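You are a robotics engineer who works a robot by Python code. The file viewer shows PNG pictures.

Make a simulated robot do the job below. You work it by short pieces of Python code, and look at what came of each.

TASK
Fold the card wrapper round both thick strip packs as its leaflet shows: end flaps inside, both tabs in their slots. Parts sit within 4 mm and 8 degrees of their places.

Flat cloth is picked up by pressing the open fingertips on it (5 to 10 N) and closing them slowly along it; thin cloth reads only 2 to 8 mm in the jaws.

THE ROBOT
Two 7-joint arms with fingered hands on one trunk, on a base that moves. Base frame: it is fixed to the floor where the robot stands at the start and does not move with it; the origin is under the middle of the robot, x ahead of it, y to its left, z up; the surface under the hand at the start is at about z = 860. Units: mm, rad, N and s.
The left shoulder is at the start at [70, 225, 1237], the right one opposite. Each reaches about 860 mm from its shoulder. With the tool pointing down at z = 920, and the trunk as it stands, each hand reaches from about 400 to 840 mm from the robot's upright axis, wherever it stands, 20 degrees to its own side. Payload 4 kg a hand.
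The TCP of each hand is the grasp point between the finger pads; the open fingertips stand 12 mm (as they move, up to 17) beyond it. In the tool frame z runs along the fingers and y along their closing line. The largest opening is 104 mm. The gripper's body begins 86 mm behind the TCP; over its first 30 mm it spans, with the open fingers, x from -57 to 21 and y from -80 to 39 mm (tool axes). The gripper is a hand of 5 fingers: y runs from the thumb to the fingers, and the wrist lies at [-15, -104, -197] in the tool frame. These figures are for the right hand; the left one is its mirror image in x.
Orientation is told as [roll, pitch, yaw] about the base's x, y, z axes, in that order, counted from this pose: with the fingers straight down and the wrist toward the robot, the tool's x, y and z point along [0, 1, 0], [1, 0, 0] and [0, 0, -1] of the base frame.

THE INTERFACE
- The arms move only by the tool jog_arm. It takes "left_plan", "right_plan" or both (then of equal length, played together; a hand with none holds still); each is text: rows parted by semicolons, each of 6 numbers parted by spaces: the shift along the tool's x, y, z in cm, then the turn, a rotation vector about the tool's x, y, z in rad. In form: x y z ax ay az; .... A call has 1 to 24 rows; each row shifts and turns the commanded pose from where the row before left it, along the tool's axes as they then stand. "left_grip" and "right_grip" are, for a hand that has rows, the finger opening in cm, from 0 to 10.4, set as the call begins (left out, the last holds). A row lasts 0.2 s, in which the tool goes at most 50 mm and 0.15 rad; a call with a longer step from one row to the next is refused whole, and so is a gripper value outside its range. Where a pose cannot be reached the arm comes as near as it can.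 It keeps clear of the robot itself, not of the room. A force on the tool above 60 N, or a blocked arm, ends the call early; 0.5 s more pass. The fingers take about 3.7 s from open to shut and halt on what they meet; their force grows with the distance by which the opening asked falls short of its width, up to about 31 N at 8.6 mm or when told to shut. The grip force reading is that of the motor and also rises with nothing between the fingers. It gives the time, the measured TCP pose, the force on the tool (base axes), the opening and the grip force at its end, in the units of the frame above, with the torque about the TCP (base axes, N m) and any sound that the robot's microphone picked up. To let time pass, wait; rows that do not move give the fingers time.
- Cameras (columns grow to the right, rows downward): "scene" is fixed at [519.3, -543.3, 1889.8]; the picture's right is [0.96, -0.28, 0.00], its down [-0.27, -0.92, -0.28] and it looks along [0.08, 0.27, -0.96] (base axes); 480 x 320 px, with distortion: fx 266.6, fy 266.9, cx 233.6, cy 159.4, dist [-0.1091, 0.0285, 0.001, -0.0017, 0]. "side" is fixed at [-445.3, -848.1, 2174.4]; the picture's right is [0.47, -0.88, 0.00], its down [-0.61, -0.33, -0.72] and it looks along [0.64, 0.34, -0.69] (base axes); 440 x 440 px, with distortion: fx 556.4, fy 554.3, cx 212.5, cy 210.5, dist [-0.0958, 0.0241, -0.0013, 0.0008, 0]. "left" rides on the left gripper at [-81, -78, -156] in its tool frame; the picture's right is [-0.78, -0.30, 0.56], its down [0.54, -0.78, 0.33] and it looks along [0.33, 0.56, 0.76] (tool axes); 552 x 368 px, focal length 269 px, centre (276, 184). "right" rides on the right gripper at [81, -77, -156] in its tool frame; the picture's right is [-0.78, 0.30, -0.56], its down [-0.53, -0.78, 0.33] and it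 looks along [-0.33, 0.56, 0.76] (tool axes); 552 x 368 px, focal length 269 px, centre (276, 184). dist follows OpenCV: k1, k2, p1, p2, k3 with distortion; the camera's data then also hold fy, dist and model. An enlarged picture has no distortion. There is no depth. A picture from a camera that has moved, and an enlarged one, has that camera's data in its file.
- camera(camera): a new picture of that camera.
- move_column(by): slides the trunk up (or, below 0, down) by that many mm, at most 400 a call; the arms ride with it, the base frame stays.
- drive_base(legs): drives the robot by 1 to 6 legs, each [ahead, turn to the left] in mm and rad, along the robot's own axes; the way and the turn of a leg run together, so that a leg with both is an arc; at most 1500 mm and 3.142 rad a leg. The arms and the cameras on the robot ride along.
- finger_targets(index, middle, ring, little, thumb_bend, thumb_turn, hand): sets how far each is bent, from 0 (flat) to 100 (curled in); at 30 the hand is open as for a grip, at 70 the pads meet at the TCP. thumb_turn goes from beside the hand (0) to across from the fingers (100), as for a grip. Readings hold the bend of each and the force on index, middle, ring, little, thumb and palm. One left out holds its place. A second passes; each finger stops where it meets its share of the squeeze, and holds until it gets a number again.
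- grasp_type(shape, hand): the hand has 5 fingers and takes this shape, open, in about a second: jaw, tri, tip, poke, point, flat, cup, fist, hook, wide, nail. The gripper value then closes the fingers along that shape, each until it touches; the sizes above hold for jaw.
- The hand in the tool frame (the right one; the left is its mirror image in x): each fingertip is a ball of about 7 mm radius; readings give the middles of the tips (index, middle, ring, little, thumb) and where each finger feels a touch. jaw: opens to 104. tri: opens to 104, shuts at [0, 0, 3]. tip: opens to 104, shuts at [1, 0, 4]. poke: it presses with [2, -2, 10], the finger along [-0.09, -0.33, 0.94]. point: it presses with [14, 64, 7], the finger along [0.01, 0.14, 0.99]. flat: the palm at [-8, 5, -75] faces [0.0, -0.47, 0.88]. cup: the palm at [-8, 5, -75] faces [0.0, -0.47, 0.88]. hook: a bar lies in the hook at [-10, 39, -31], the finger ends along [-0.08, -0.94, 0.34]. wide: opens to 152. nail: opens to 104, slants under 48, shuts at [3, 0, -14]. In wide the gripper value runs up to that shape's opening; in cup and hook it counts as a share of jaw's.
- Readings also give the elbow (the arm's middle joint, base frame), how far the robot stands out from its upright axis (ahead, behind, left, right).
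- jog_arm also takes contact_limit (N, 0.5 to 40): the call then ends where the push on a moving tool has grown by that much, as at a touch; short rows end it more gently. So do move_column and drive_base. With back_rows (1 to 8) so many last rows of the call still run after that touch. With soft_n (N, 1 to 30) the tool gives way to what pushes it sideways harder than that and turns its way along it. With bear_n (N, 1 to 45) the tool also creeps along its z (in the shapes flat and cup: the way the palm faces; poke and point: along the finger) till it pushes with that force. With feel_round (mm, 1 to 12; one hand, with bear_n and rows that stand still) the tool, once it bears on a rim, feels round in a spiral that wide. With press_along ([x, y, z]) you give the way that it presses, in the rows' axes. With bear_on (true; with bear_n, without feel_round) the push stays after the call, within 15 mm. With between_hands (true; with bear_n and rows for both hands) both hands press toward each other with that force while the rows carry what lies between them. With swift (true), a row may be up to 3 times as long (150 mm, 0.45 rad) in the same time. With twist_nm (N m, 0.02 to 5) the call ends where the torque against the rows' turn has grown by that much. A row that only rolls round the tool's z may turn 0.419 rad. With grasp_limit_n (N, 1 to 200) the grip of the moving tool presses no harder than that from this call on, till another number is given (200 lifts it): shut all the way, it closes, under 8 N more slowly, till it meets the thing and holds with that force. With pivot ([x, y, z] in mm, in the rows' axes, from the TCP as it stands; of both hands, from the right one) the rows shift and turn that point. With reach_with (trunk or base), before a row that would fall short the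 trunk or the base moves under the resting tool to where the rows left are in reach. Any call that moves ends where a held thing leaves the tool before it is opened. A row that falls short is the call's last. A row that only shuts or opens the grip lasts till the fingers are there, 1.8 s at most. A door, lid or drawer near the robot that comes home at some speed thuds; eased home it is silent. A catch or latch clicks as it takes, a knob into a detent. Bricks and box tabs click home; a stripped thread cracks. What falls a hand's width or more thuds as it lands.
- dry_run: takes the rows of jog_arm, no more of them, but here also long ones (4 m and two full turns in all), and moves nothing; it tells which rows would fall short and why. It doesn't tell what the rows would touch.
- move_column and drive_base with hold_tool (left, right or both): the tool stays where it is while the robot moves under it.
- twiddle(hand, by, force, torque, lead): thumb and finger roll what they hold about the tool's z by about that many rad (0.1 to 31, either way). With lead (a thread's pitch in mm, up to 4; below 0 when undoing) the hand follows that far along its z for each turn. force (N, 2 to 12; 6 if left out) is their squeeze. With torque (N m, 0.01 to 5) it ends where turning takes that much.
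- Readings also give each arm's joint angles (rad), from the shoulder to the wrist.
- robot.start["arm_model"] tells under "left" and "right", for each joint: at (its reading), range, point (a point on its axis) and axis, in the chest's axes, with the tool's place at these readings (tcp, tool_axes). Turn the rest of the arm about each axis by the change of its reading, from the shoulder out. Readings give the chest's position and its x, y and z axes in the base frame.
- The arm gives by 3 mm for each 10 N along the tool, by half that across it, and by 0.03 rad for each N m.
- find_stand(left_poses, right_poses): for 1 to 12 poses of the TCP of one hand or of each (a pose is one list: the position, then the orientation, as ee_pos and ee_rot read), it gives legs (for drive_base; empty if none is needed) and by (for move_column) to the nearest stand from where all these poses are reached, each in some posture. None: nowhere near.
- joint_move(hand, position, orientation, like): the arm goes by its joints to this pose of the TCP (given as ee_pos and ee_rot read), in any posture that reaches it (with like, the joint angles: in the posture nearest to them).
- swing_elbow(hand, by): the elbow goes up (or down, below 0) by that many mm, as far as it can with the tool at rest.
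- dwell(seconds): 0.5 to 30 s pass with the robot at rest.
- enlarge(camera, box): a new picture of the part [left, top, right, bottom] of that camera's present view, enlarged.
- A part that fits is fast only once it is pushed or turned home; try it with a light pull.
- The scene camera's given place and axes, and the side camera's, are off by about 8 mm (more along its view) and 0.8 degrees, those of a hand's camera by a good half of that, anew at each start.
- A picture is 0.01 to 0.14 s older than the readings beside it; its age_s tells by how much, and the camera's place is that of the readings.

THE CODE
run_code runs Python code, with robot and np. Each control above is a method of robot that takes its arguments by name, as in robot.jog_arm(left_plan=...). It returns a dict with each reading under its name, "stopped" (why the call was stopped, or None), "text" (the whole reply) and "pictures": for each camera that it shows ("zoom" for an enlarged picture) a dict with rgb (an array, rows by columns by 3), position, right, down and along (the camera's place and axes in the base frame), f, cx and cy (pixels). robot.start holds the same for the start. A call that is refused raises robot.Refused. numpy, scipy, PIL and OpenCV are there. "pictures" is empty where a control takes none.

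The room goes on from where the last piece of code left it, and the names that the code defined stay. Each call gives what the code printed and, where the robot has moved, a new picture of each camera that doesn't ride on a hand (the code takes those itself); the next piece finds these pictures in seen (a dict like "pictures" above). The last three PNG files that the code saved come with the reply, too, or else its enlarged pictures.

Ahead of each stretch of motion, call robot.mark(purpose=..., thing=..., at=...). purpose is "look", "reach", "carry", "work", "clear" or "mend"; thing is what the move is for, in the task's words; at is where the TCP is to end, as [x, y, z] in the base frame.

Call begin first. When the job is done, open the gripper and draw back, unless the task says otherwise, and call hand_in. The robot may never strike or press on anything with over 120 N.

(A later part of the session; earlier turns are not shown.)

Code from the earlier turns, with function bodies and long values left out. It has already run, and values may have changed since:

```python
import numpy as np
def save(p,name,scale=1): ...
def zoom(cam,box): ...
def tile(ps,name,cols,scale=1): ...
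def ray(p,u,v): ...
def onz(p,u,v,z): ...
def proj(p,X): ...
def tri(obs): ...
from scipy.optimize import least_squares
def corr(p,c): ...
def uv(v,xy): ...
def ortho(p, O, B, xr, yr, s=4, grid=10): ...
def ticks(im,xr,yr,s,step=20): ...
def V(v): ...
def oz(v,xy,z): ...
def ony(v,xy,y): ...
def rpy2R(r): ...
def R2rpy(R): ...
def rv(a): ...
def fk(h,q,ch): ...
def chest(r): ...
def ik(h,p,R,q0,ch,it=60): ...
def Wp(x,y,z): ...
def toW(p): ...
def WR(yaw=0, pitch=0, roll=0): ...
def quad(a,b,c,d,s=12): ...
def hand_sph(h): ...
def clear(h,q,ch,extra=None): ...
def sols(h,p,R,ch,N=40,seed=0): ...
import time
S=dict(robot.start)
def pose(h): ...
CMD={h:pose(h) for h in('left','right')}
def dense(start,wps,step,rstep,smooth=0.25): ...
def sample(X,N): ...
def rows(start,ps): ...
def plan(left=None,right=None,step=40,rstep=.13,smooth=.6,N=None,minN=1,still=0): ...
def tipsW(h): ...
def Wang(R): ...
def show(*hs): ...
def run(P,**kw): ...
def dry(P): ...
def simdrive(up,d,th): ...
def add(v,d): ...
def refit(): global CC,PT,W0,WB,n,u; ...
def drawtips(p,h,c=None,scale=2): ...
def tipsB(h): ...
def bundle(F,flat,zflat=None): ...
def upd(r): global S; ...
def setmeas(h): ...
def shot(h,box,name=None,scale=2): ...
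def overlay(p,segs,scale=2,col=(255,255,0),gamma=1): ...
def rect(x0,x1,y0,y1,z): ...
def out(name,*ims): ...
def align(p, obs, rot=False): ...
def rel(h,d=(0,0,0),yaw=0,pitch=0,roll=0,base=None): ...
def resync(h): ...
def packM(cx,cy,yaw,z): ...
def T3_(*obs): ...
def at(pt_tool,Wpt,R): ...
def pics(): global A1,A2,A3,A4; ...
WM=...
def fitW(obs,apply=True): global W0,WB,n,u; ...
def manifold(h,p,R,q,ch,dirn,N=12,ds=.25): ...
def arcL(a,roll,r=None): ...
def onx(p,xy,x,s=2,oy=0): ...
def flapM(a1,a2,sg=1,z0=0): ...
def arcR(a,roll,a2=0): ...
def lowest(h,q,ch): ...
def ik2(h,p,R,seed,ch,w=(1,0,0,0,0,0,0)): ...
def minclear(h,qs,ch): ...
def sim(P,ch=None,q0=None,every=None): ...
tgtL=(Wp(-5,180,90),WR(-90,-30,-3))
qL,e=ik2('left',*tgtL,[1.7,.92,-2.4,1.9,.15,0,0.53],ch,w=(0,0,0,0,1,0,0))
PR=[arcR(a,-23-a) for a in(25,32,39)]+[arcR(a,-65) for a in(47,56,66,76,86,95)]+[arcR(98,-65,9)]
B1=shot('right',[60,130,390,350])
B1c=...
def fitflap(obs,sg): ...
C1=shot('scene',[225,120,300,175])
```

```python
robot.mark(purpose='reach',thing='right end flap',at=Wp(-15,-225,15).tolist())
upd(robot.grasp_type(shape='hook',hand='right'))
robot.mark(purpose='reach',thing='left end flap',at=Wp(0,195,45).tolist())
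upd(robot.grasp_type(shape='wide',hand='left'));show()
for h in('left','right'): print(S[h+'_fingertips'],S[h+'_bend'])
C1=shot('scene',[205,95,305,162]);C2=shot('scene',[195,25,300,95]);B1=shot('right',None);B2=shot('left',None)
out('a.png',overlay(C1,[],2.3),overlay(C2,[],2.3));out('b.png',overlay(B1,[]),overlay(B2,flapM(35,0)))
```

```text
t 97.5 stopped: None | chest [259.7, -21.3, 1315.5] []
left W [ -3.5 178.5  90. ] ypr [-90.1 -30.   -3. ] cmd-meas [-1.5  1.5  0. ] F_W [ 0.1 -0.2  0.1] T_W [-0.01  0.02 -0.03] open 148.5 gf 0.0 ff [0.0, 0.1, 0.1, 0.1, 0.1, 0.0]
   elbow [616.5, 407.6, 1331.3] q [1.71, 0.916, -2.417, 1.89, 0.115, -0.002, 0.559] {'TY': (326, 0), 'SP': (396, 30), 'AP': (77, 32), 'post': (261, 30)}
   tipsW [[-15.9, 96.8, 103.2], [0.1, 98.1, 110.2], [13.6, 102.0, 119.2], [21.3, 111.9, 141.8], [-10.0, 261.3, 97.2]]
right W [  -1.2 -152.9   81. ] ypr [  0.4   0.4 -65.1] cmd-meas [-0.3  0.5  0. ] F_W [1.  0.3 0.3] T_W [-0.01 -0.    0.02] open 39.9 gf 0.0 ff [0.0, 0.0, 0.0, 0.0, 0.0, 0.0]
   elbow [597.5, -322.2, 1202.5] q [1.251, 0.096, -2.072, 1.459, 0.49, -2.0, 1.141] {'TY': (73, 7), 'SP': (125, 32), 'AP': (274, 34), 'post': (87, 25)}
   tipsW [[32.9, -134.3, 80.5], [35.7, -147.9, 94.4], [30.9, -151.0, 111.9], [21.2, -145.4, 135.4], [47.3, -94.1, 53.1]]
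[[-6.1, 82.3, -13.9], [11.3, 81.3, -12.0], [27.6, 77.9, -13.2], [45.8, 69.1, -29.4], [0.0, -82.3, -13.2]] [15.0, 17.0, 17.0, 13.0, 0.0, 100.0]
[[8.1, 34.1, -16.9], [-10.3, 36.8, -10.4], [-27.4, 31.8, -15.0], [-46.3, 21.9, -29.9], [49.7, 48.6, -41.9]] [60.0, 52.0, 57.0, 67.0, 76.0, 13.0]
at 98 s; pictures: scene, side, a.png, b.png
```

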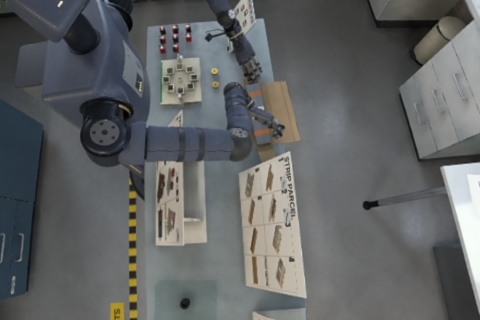

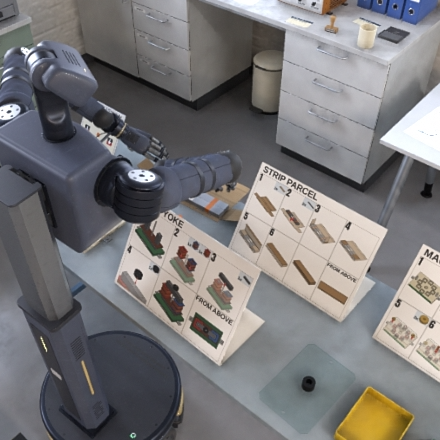

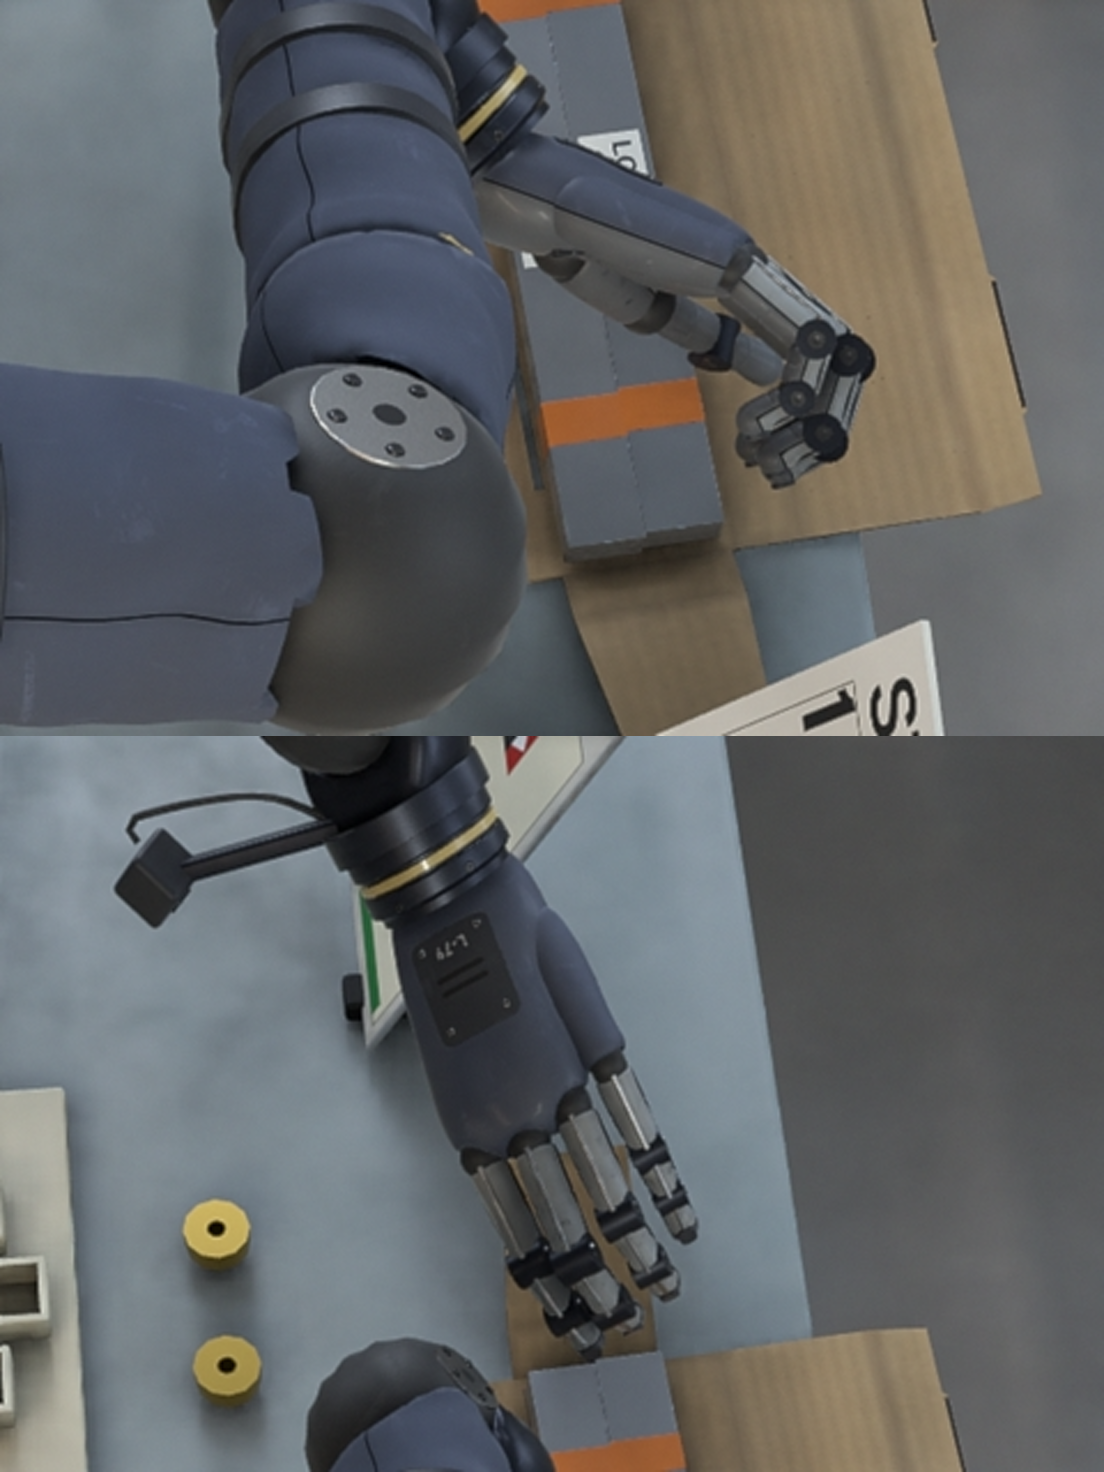

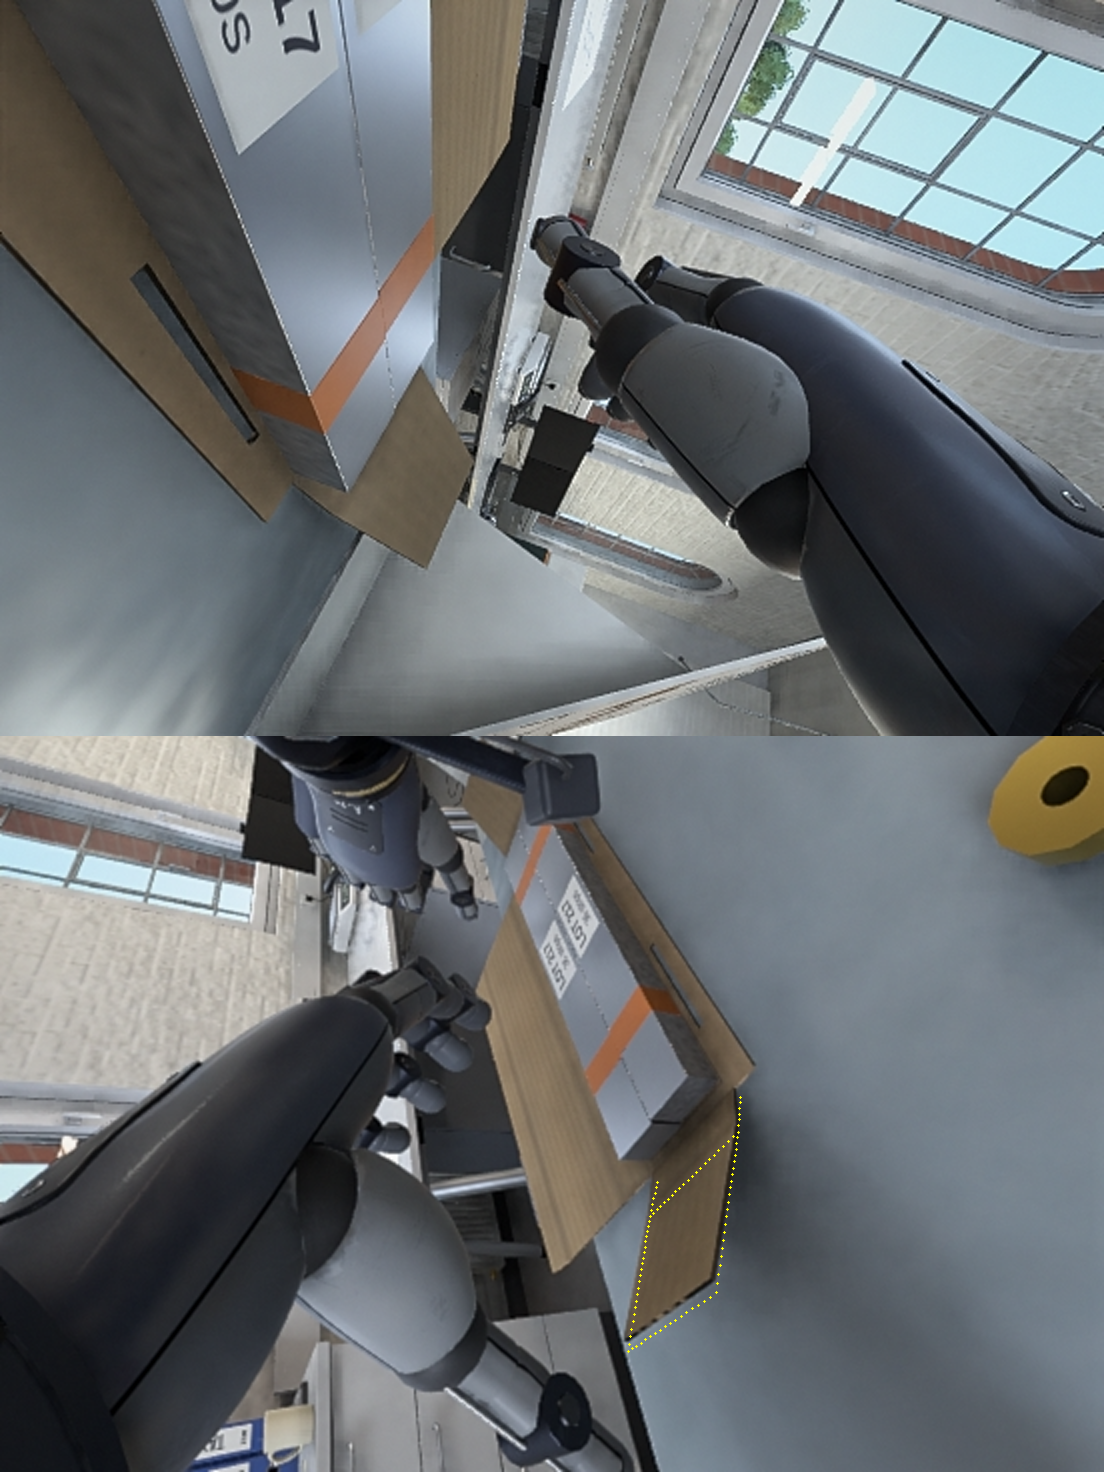

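```python
robot.mark(purpose='reach',thing='right end flap',at=Wp(-15,-225,15).tolist())
it=np.array([8.1,34.1,-16.9])
Rr=WR(0,0,-28)
P=plan(right=[at(it,(44,-195,60),Rr)]);sim(P)
run(P)
upd(robot.finger_targets(thumb_bend=0,thumb_turn=60,hand='right'));show('right');print(S['right_fingertips'],S['right_bend'])
B1=shot('right',None);D=shot('side',[170,160,270,260]);out('a.png',overlay(B1,flapM(31,-7.6,-1,1.5)),overlay(D,[]))
```

```text
right 5 rows err 0.0 qmin [ 1.26  0.19 -2.03  1.54  0.43 -1.92  1.2 ] qmax [ 1.28  0.59 -1.91  1.79  0.48 -1.47  1.35] elbow end [ 530. -465. 1225.] {'TY': (77, 7), 'SP': (44, 27), 'AP': (286, 34), 'post': (87, 25)}
extra {'left_mean force': [0.23, 0.18, -0.03], 'right_mean force': [-0.17, 0.07, 0.01]}
t 100.3 stopped: None | chest [259.7, -21.3, 1315.4] []
right W [   9.7 -208.8   46.4] ypr [ -0.2   0.1 -28.1] cmd-meas [ 0.2 -1.2  2.5] F_W [ 0.4 -0.1 -0.3] T_W [ 0.01 -0.04  0.05] open 73.6 gf 0.0 ff [0.0, 0.1, 0.1, 0.0, 0.0, 0.0]
   elbow [529.9, -461.9, 1224.7] q [1.262, 0.593, -1.909, 1.794, 0.429, -1.478, 1.354] {'TY': (80, 7), 'SP': (44, 27), 'AP': (364, 34), 'post': (91, 34)}
   tipsW [[43.9, -193.9, 57.5], [46.5, -213.2, 60.4], [41.4, -226.1, 72.5], [31.5, -235.7, 94.6], [-0.3, -119.4, 33.7]]
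[[8.1, 34.1, -16.9], [-10.3, 36.8, -10.4], [-27.4, 31.8, -15.0], [-46.3, 21.9, -29.9], [84.8, -10.3, -30.9]] [60.0, 52.0, 57.0, 67.0, 32.0, 22.0]
at 100 s; pictures: scene, side, a.png
```

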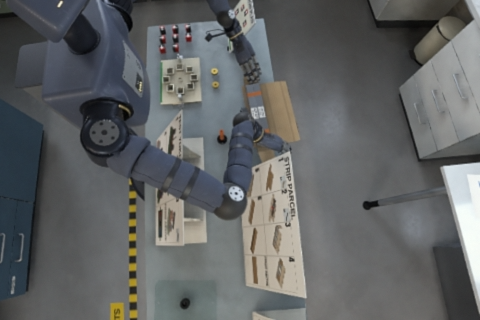

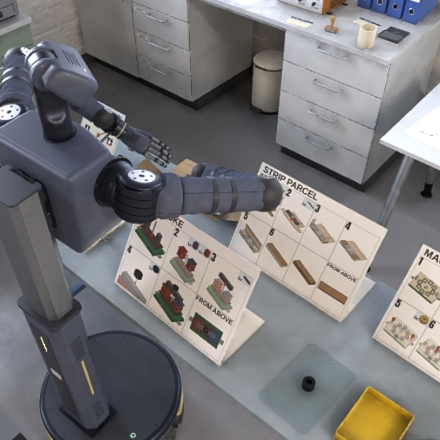

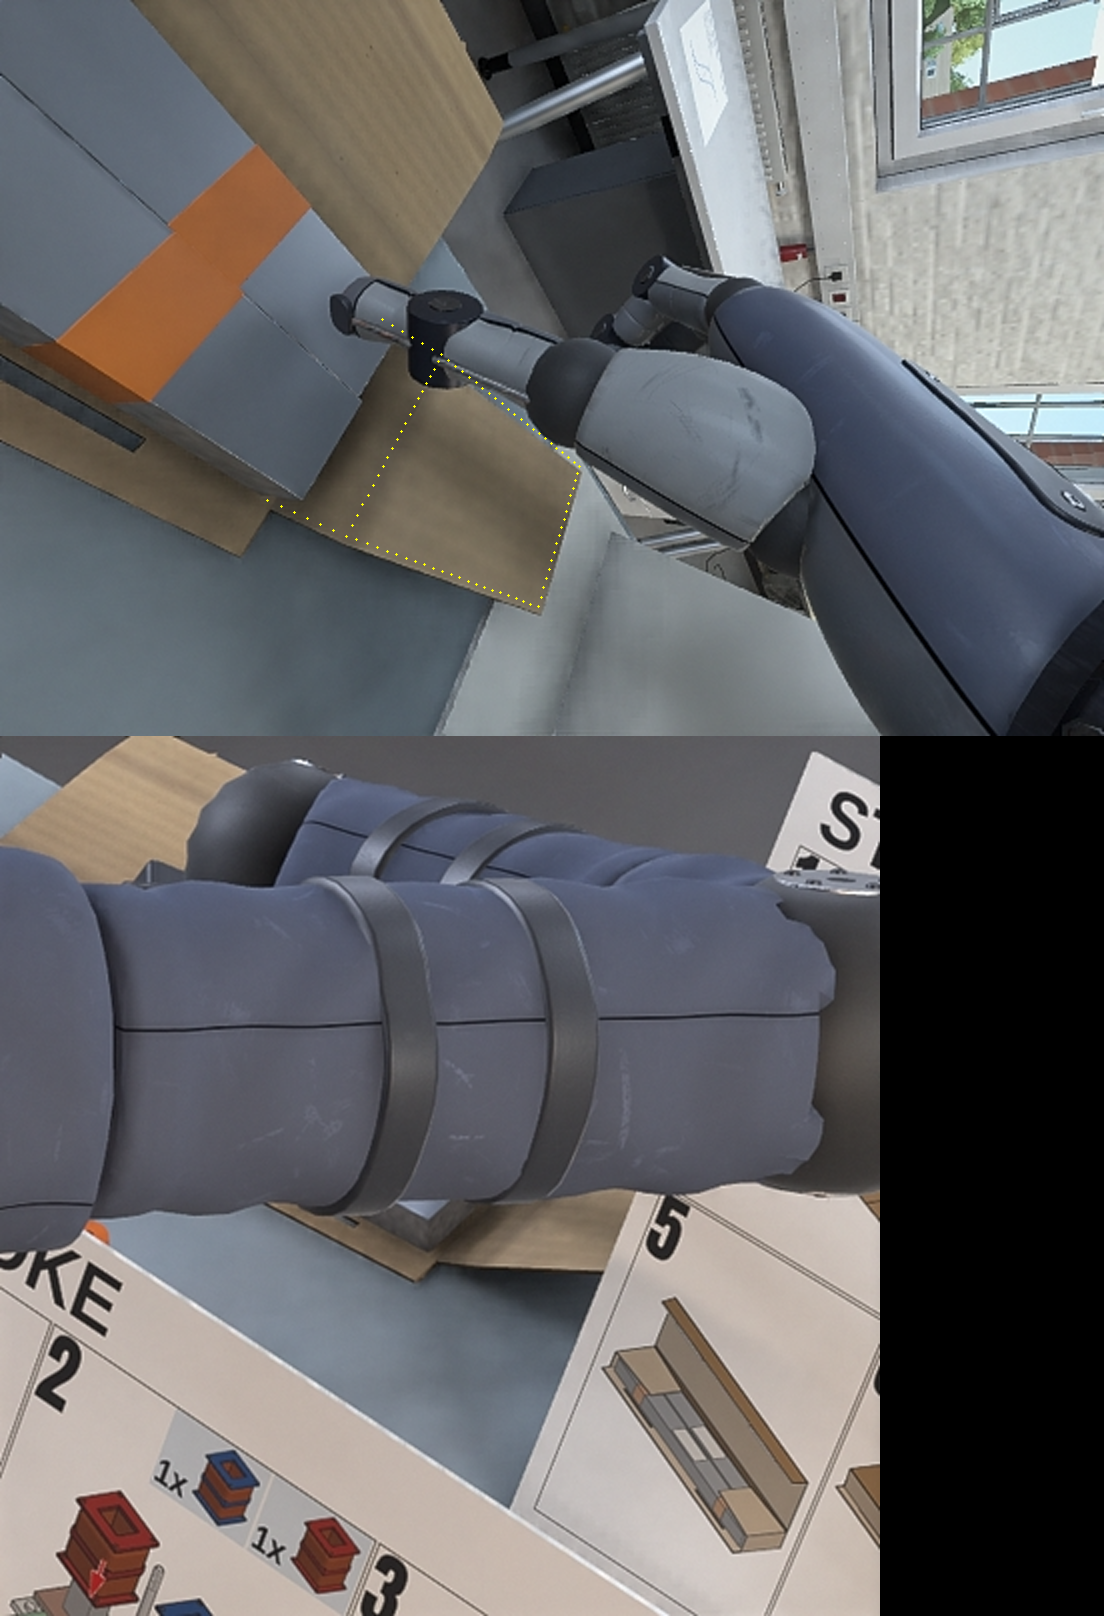

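```python
upd(robot.finger_targets(thumb_bend=0,thumb_turn=100,hand='right'));show('right');print(S['right_fingertips'],S['right_bend'])
B1=shot('right',None);time.sleep(1.5);B2=shot('right',None);out('a.png',overlay(B1,flapM(31,-7.6,-1,1.5)),overlay(B2,[]))
```

```text
extra {'left_mean force': [-0.19, 0.07, 0.08], 'right_mean force': [0.09, -0.08, 0.08]}
t 101.6 stopped: None | chest [259.7, -21.3, 1315.4] []
right W [   9.7 -208.9   46.4] ypr [ -0.2   0.1 -28.1] cmd-meas [ 0.2 -1.1  2.5] F_W [0.6 0.2 0. ] T_W [ 0.01 -0.02 -0.01] open 111.6 gf 0.1 ff [0.1, 0.1, 0.0, 0.0, 0.0, 0.0]
   elbow [529.9, -461.9, 1224.7] q [1.262, 0.593, -1.909, 1.794, 0.429, -1.478, 1.354] {'TY': (80, 7), 'SP': (44, 27), 'AP': (364, 34), 'post': (91, 34)}
   tipsW [[43.9, -194.0, 57.5], [46.5, -213.3, 60.4], [41.5, -226.2, 72.5], [29.8, -235.7, 93.7], [-60.7, -123.7, 42.3]]
[[8.1, 34.1, -16.9], [-10.3, 36.8, -10.4], [-27.4, 31.8, -15.0], [-45.8, 20.2, -29.2], [76.9, -70.7, -36.4]] [60.0, 52.0, 57.0, 67.0, 0.0, 46.0]
at 102 s; pictures: scene, side, a.png
```

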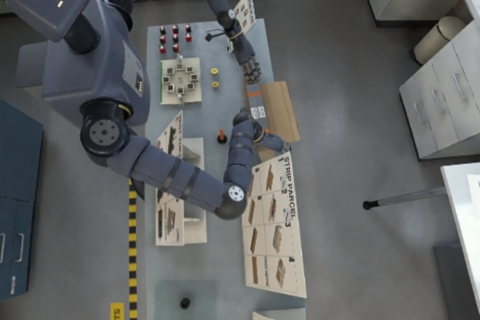

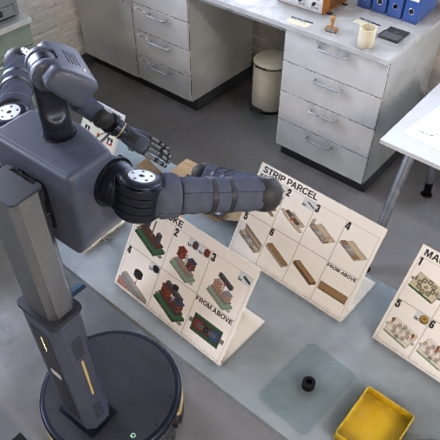

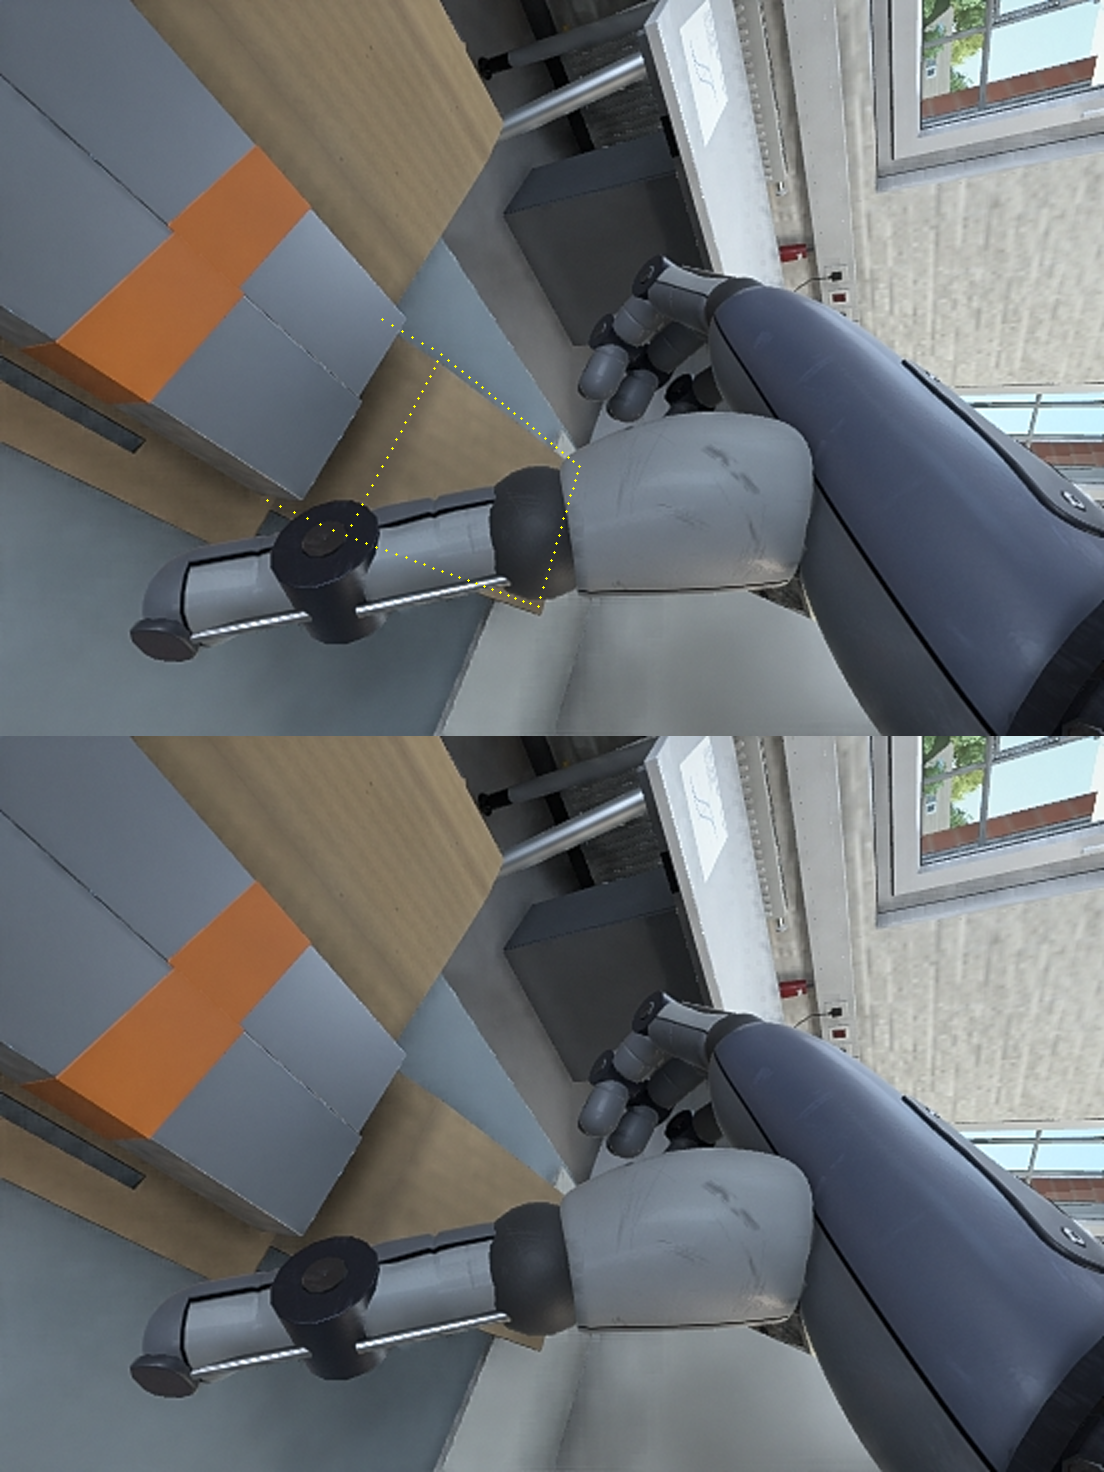

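```python
for i in range(3):
    upd(robot.finger_targets(thumb_bend=0,thumb_turn=100,hand='right'));print(S['t'],S['right_fingertips'],S['right_bend'],S['right_finger forces'])
    if S['right_bend'][5]>88: break
show('right')
```

```text
extra {'left_mean force': [0.06, 0.11, 0.07], 'right_mean force': [0.08, -0.2, 0.13]}
102.9 [[8.1, 34.1, -16.9], [-10.3, 36.8, -10.4], [-27.4, 31.8, -15.0], [-45.8, 20.2, -29.2], [18.5, -78.7, -8.9]] [60.0, 52.0, 57.0, 67.0, 0.0, 88.0] [0.1, 0.1, 0.1, 0.0, 0.0, 0.0]
extra {'left_mean force': [-0.03, 0.01, -0.15], 'right_mean force': [-0.02, -0.09, -0.22]}
103.8 [[8.1, 34.1, -16.9], [-10.3, 36.8, -10.4], [-27.4, 31.8, -15.0], [-45.8, 20.2, -29.2], [3.1, -74.2, -4.7]] [60.0, 52.0, 57.0, 67.0, 11.0, 96.0] [0.0, 0.1, 0.0, 0.0, 0.1, 0.0]
t 103.8 stopped: None | chest [259.7, -21.3, 1315.4] []
right W [   9.7 -208.9   46.4] ypr [ -0.2   0.1 -28.1] cmd-meas [ 0.2 -1.1  2.5] F_W [ 0.4 -0.5  0. ] T_W [-0.03 -0.   -0.02] open 92.7 gf 0.1 ff [0.0, 0.1, 0.0, 0.0, 0.1, 0.0]
   elbow [529.9, -461.9, 1224.7] q [1.262, 0.593, -1.909, 1.794, 0.429, -1.478, 1.354] {'TY': (80, 7), 'SP': (44, 27), 'AP': (364, 34), 'post': (91, 34)}
   tipsW [[43.9, -194.0, 57.5], [46.5, -213.3, 60.4], [41.5, -226.2, 72.5], [29.8, -235.7, 93.7], [-64.5, -203.7, 49.1]]
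at 104 s; pictures: scene, side
```

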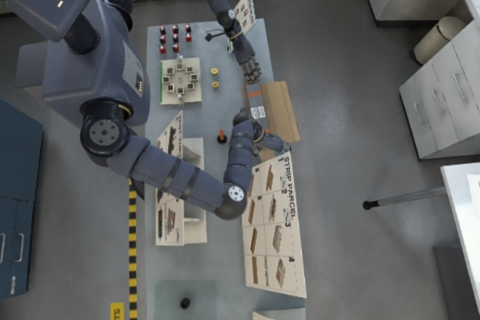

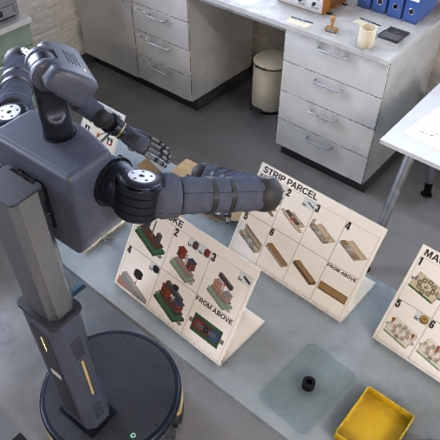

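```python
CMD['right']=((CMD['right'][0]+pose('right')[0])/2,CMD['right'][1])
Rr=WR(0,-6,-29)
P=plan(right=[at(it,(46,-213,22),Rr),at(it,(42,-214,13.5),Rr),at(it,(15,-214,13.5),Rr)],step=12,smooth=.3);sim(P)
robot.mark(purpose='reach',thing='right end flap',at=P['right'][-1][0].tolist())
run(P);show('right')
B1=shot('right',[90,130,420,350]);D=shot('side',[200,190,260,250]);out('a.png',overlay(B1,flapM(31,-7.6,-1,1.5),gamma=.7),overlay(D,[]))
```

```text
right 7 rows err 0.0 qmin [ 1.15  0.6  -2.01  1.74  0.17 -1.45  1.37] qmax [ 1.24  0.64 -1.93  1.81  0.38 -1.39  1.49] elbow end [ 508. -474. 1196.] {'TY': (57, 8), 'SP': (21, 27), 'AP': (370, 34), 'post': (22, 34)}
extra {'right_touch': [[10.6, 46.5, -28.9], None, None, None, [-0.8, -78.6, -3.0]]}
t 105.7 stopped: None | chest [260.2, -19.8, 1315.5] []
right W [ -14.5 -230.7    4. ] ypr [  0.2  -5.7 -29. ] cmd-meas [-2.6 -0.2 -4.4] F_W [6.5 0.  5.1] T_W [-0.    0.49 -0.02] open 98.2 gf 4.0 ff [2.4, 0.0, 0.0, 0.0, 5.5, 0.1]
   elbow [512.1, -475.3, 1197.8] q [1.164, 0.644, -1.998, 1.819, 0.188, -1.442, 1.468] {'TY': (60, 8), 'SP': (22, 27), 'AP': (392, 34), 'post': (26, 34)}
   tipsW [[17.5, -213.8, 17.6], [21.1, -232.8, 21.2], [15.7, -245.8, 33.0], [2.8, -255.7, 53.3], [-93.0, -234.4, 6.7]]
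at 106 s; pictures: scene, side, a.png
```

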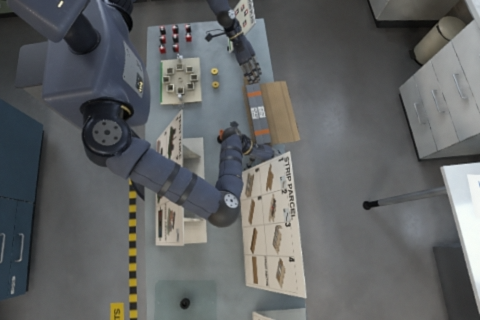

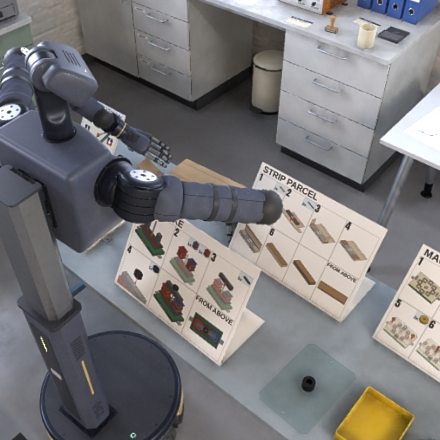

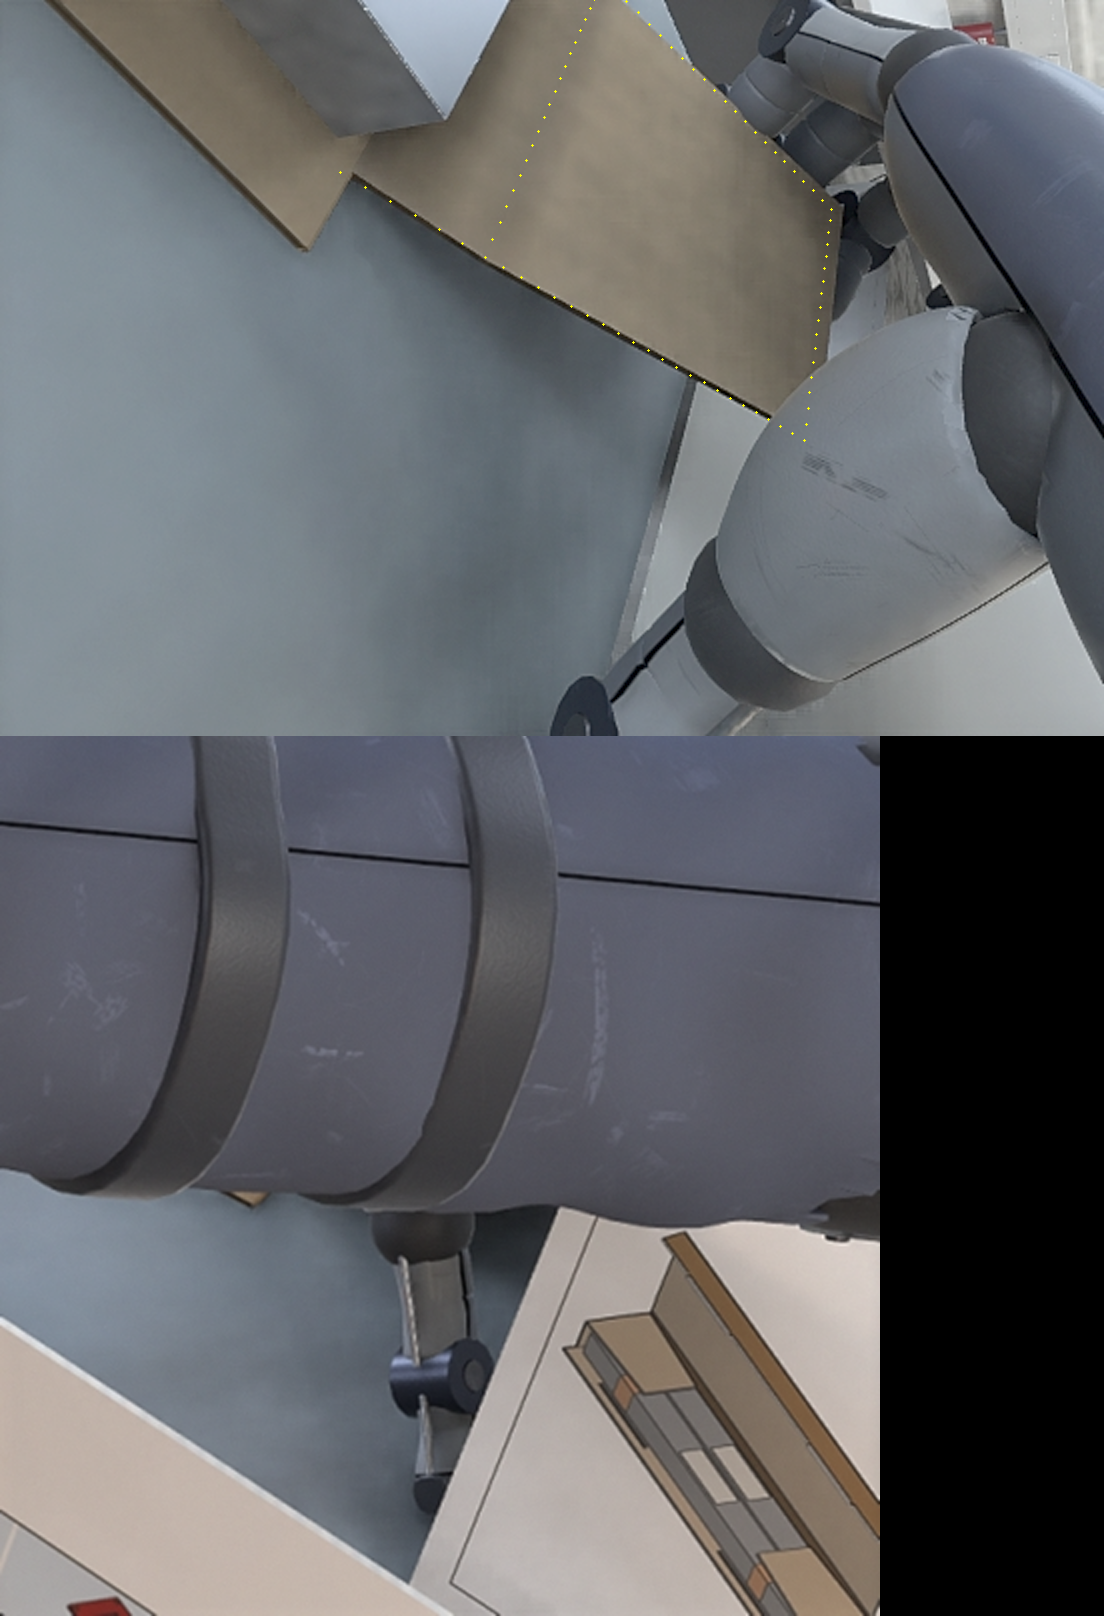

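```python
wp=[at(it,(18,-209,27),WR(0,-6,-27)),at(it,(18,-197,43),WR(0,-5,-21)),at(it,(18,-180,57),WR(0,-4,-13)),at(it,(18,-160,65),WR(0,-3,-6)),at(it,(18,-142,65),WR(0,-2,-5)),at(it,(17,-126,61),WR(0,-2,-6)),at(it,(16,-113,52),WR(0,-2,-8)),at(it,(15,-104,42),WR(0,-2,-8))]
P=plan(right=wp,step=14,smooth=.3);sim(P)
robot.mark(purpose='work',thing='right end flap',at=wp[-1][0].tolist())
run(P);show('right')
B1=shot('right',[90,130,420,350]);D=shot('side',[165,150,265,250]);B2=shot('left',[170,0,400,153]);C1=shot('scene',[205,95,305,162])
fm=flapM(90,78,-1,1)
out('a.png',overlay(B1,fm,gamma=.7),overlay(B2,fm,gamma=.7));out('b.png',overlay(D,fm),overlay(C1,fm))
```

```text
right 11 rows err 0.0 qmin [ 1.16  0.56 -1.99  1.85  0.19 -1.43  1.48] qmax [ 1.21  0.75 -1.84  1.96  0.37 -1.22  1.6 ] elbow end [ 527. -453. 1195.] {'TY': (60, 8), 'SP': (21, 27), 'AP': (327, 34), 'post': (30, 34)}
extra {'right_touch': [[12.3, 29.2, -10.3], None, None, None, None]}
t 108.3 stopped: None | chest [259.8, -21.1, 1316.7] []
right W [ -18.3 -115.8   26.4] ypr [-0.2 -1.9 -7.7] cmd-meas [-0.2  1.3 -1.2] F_W [ 0.5 -0.2  1.8] T_W [ 0.03 -0.06  0.01] open 97.2 gf 0.3 ff [0.9, 0.1, 0.0, 0.1, 0.0, 0.0]
   elbow [522.5, -453.6, 1192.9] q [1.152, 0.564, -1.841, 1.859, 0.344, -1.319, 1.595] {'TY': (60, 8), 'SP': (93, 27), 'AP': (329, 34), 'post': (69, 25)}
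   tipsW [[13.8, -105.3, 43.1], [18.1, -124.6, 39.3], [12.9, -141.0, 46.0], [0.8, -157.3, 62.1], [-96.8, -113.3, 30.7]]
at 108 s; pictures: scene, side, a.png, b.png
```

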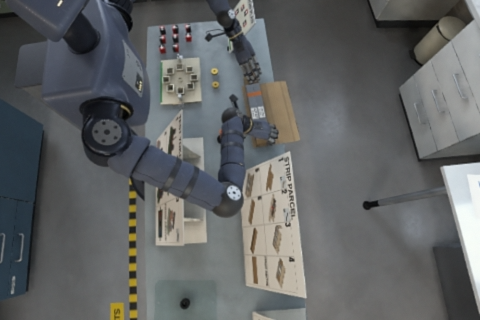

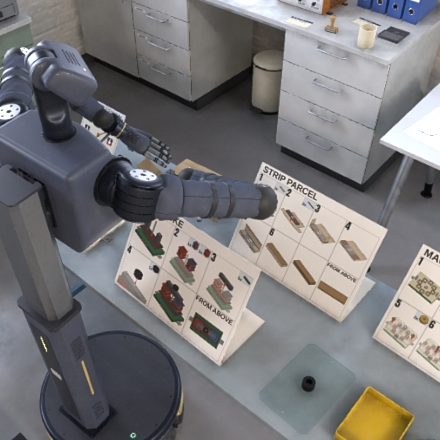

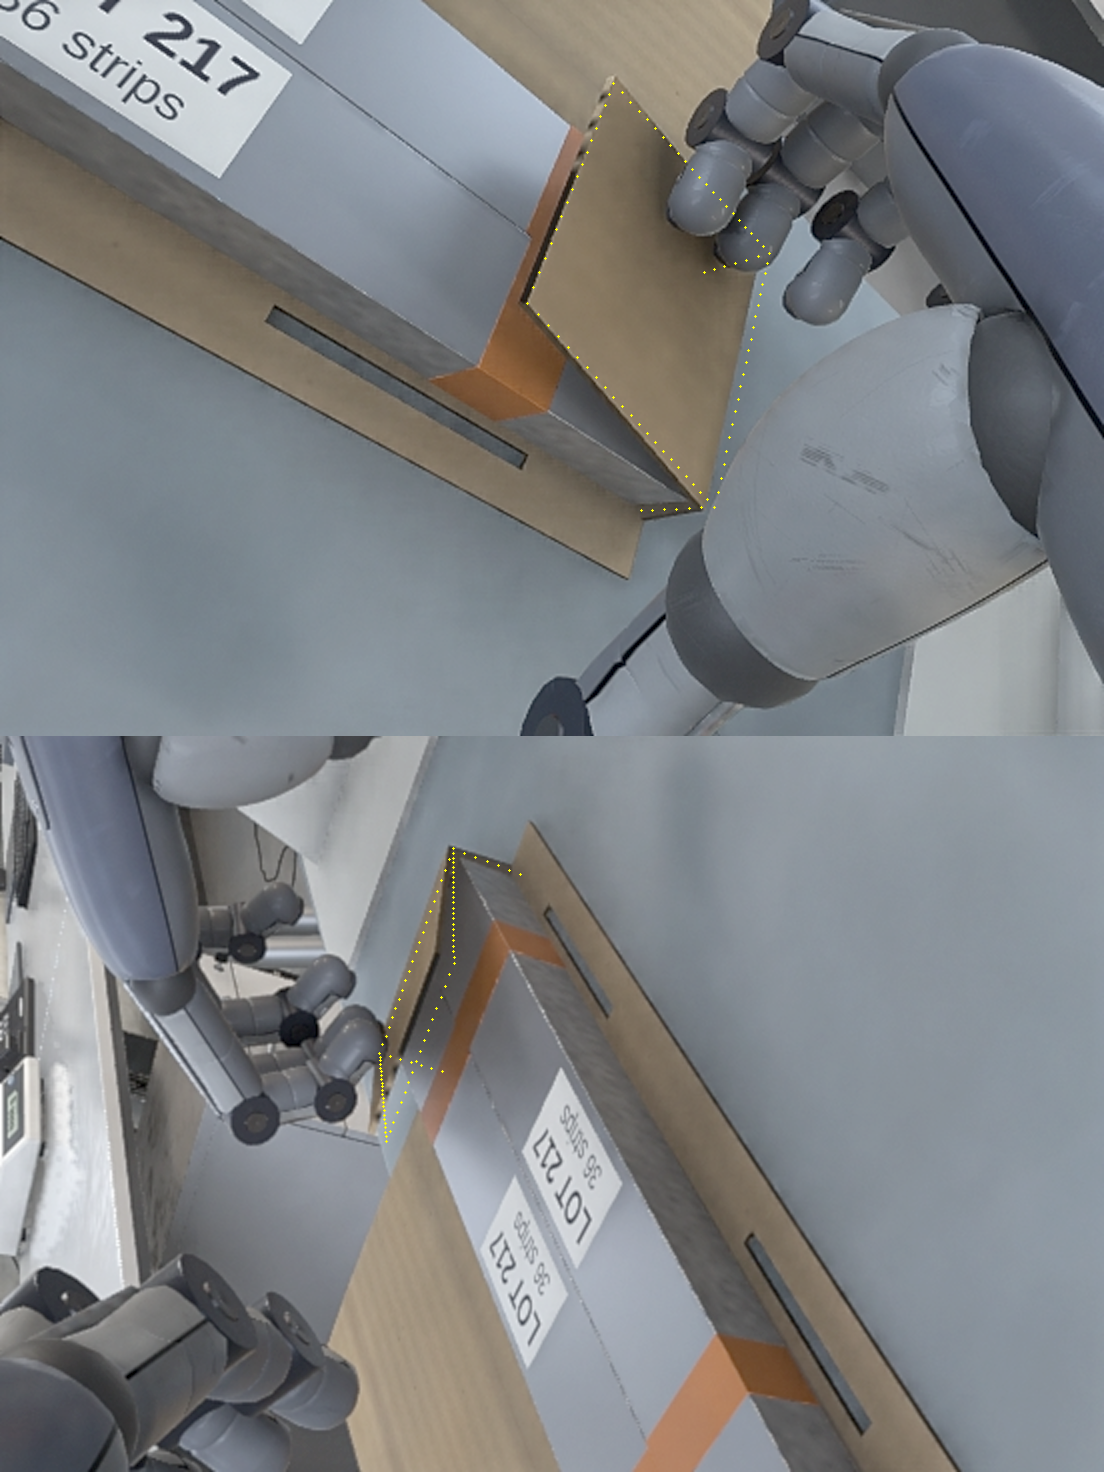

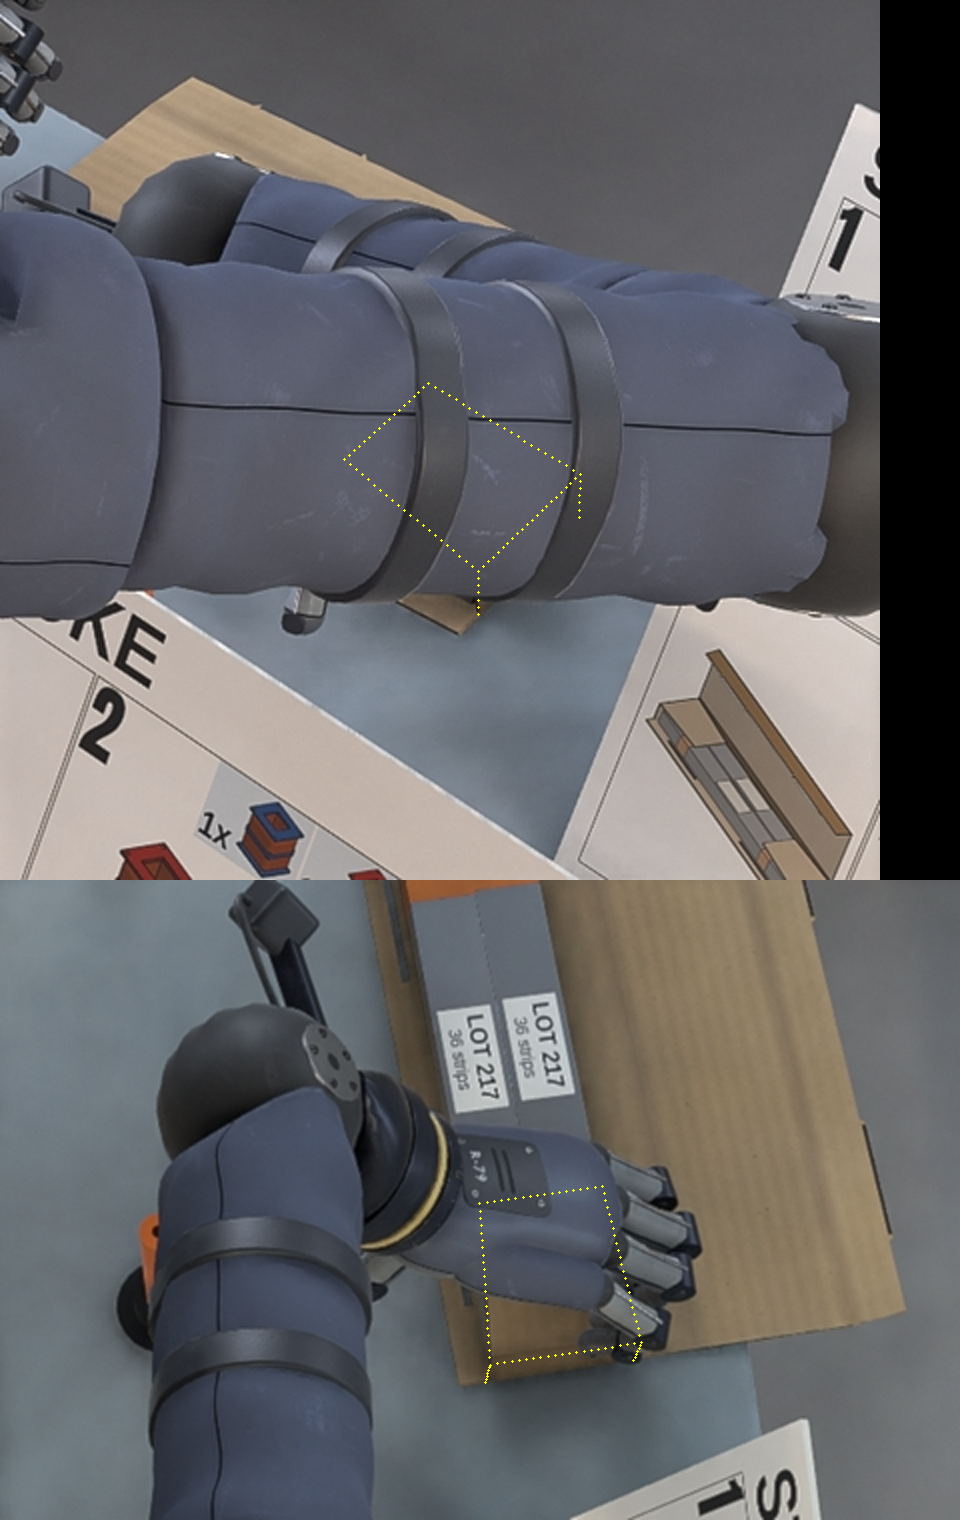

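```python
def spheres(h,ps):
    L=hand_sph(h);T=np.array(S[h+'_fingertips']);L=np.vstack([L,np.c_[T,np.full(5,8)]])
    return np.c_[ps[0]+L[:,:3]@ps[1].T,L[:,3]]
def gap(P):
    N=len(next(iter(P.values())));best=(1e9,)
    for i in range(N):
        a,b=[spheres(h,P[h][i] if h in P else CMD[h]) for h in('left','right')]
        d=np.linalg.norm(a[:,None,:3]-b[None,:,:3],axis=2)-a[:,None,3]-b[None,:,3];best=min(best,(round(d.min()),i,np.unravel_index(d.argmin(),d.shape)))
    print('hand gap',best)
th=np.array([0,-82.3,-13.2])
CMD['left']=((CMD['left'][0]+pose('left')[0])/2,CMD['left'][1])
def RL_(roll,p=-45): return WR(-90,p,roll)
w1=[at(th,(-30,254,55),RL_(-9,-41)),at(th,(-33,235,19),RL_(-10)),at(th,(-17,232,17),RL_(-10))]
w2=[at(th,(-17,220,29),RL_(-10)),at(th,(-17,205,41),RL_(-10)),at(th,(-17,168,57),RL_(-10)),at(th,(-16,134,63),RL_(-9)),at(th,(-15,105,57),RL_(-9)),at(th,(-14,88,45),RL_(-9)),at(th,(-13,81,34),RL_(-9))]
P=plan(left=w1+w2,step=15,smooth=.3);sim(P);gap(P);dry(P)
P=plan(left=w1,step=15,smooth=.3)
robot.mark(purpose='reach',thing='left end flap',at=w1[-1][0].tolist())
run(P);show('left')
B2=shot('left',[200,130,552,368]);D=shot('side',[100,120,190,210]);C1=shot('scene',[205,30,295,90])
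fm=flapM(35,0)
out('a.png',overlay(B2,fm,gamma=.7),overlay(C1,fm));out('b.png',overlay(D,fm))
```

```text
left 18 rows err 0.0 qmin [ 0.63  0.62 -2.18  1.77 -0.31 -0.42  0.33] qmax [ 1.46  1.08 -1.39  1.91  0.02 -0.05  0.47] elbow end [ 605.  329. 1137.] {'TY': (219, 34), 'SP': (219, 30), 'AP': (79, 32), 'post': (108, 30)}
hand gap (1, 17, (np.int64(14), np.int64(6)))
['every row is in reach']
extra {'left_touch': [None, None, None, None, [9.8, -49.0, -38.8]], 'right_touch': [[12.0, 28.9, -10.4], None, None, None, None]}
t 110.0 stopped: None | chest [259.5, -21.5, 1316.7] []
left W [ -8.8 149.7  21.8] ypr [-90.4 -44.8 -10. ] cmd-meas [ 1.1 -0.4  0.3] F_W [-2.4  0.5  0.1] T_W [-0.03 -0.05  0.11] open 151.9 gf 0.1 ff [0.0, 0.0, 0.1, 0.0, 2.1, 0.1]
   elbow [535.3, 427.3, 1163.7] q [0.667, 0.979, -1.414, 1.78, -0.3, -0.04, 0.344] {'TY': (326, 0), 'SP': (371, 30), 'AP': (80, 25), 'post': (225, 30)}
   tipsW [[-23.3, 69.6, 41.2], [-10.3, 70.8, 52.6], [-1.0, 73.2, 66.5], [-3.2, 83.2, 93.6], [-19.6, 234.1, 18.1]]
at 110 s; pictures: scene, side, a.png, b.png
```

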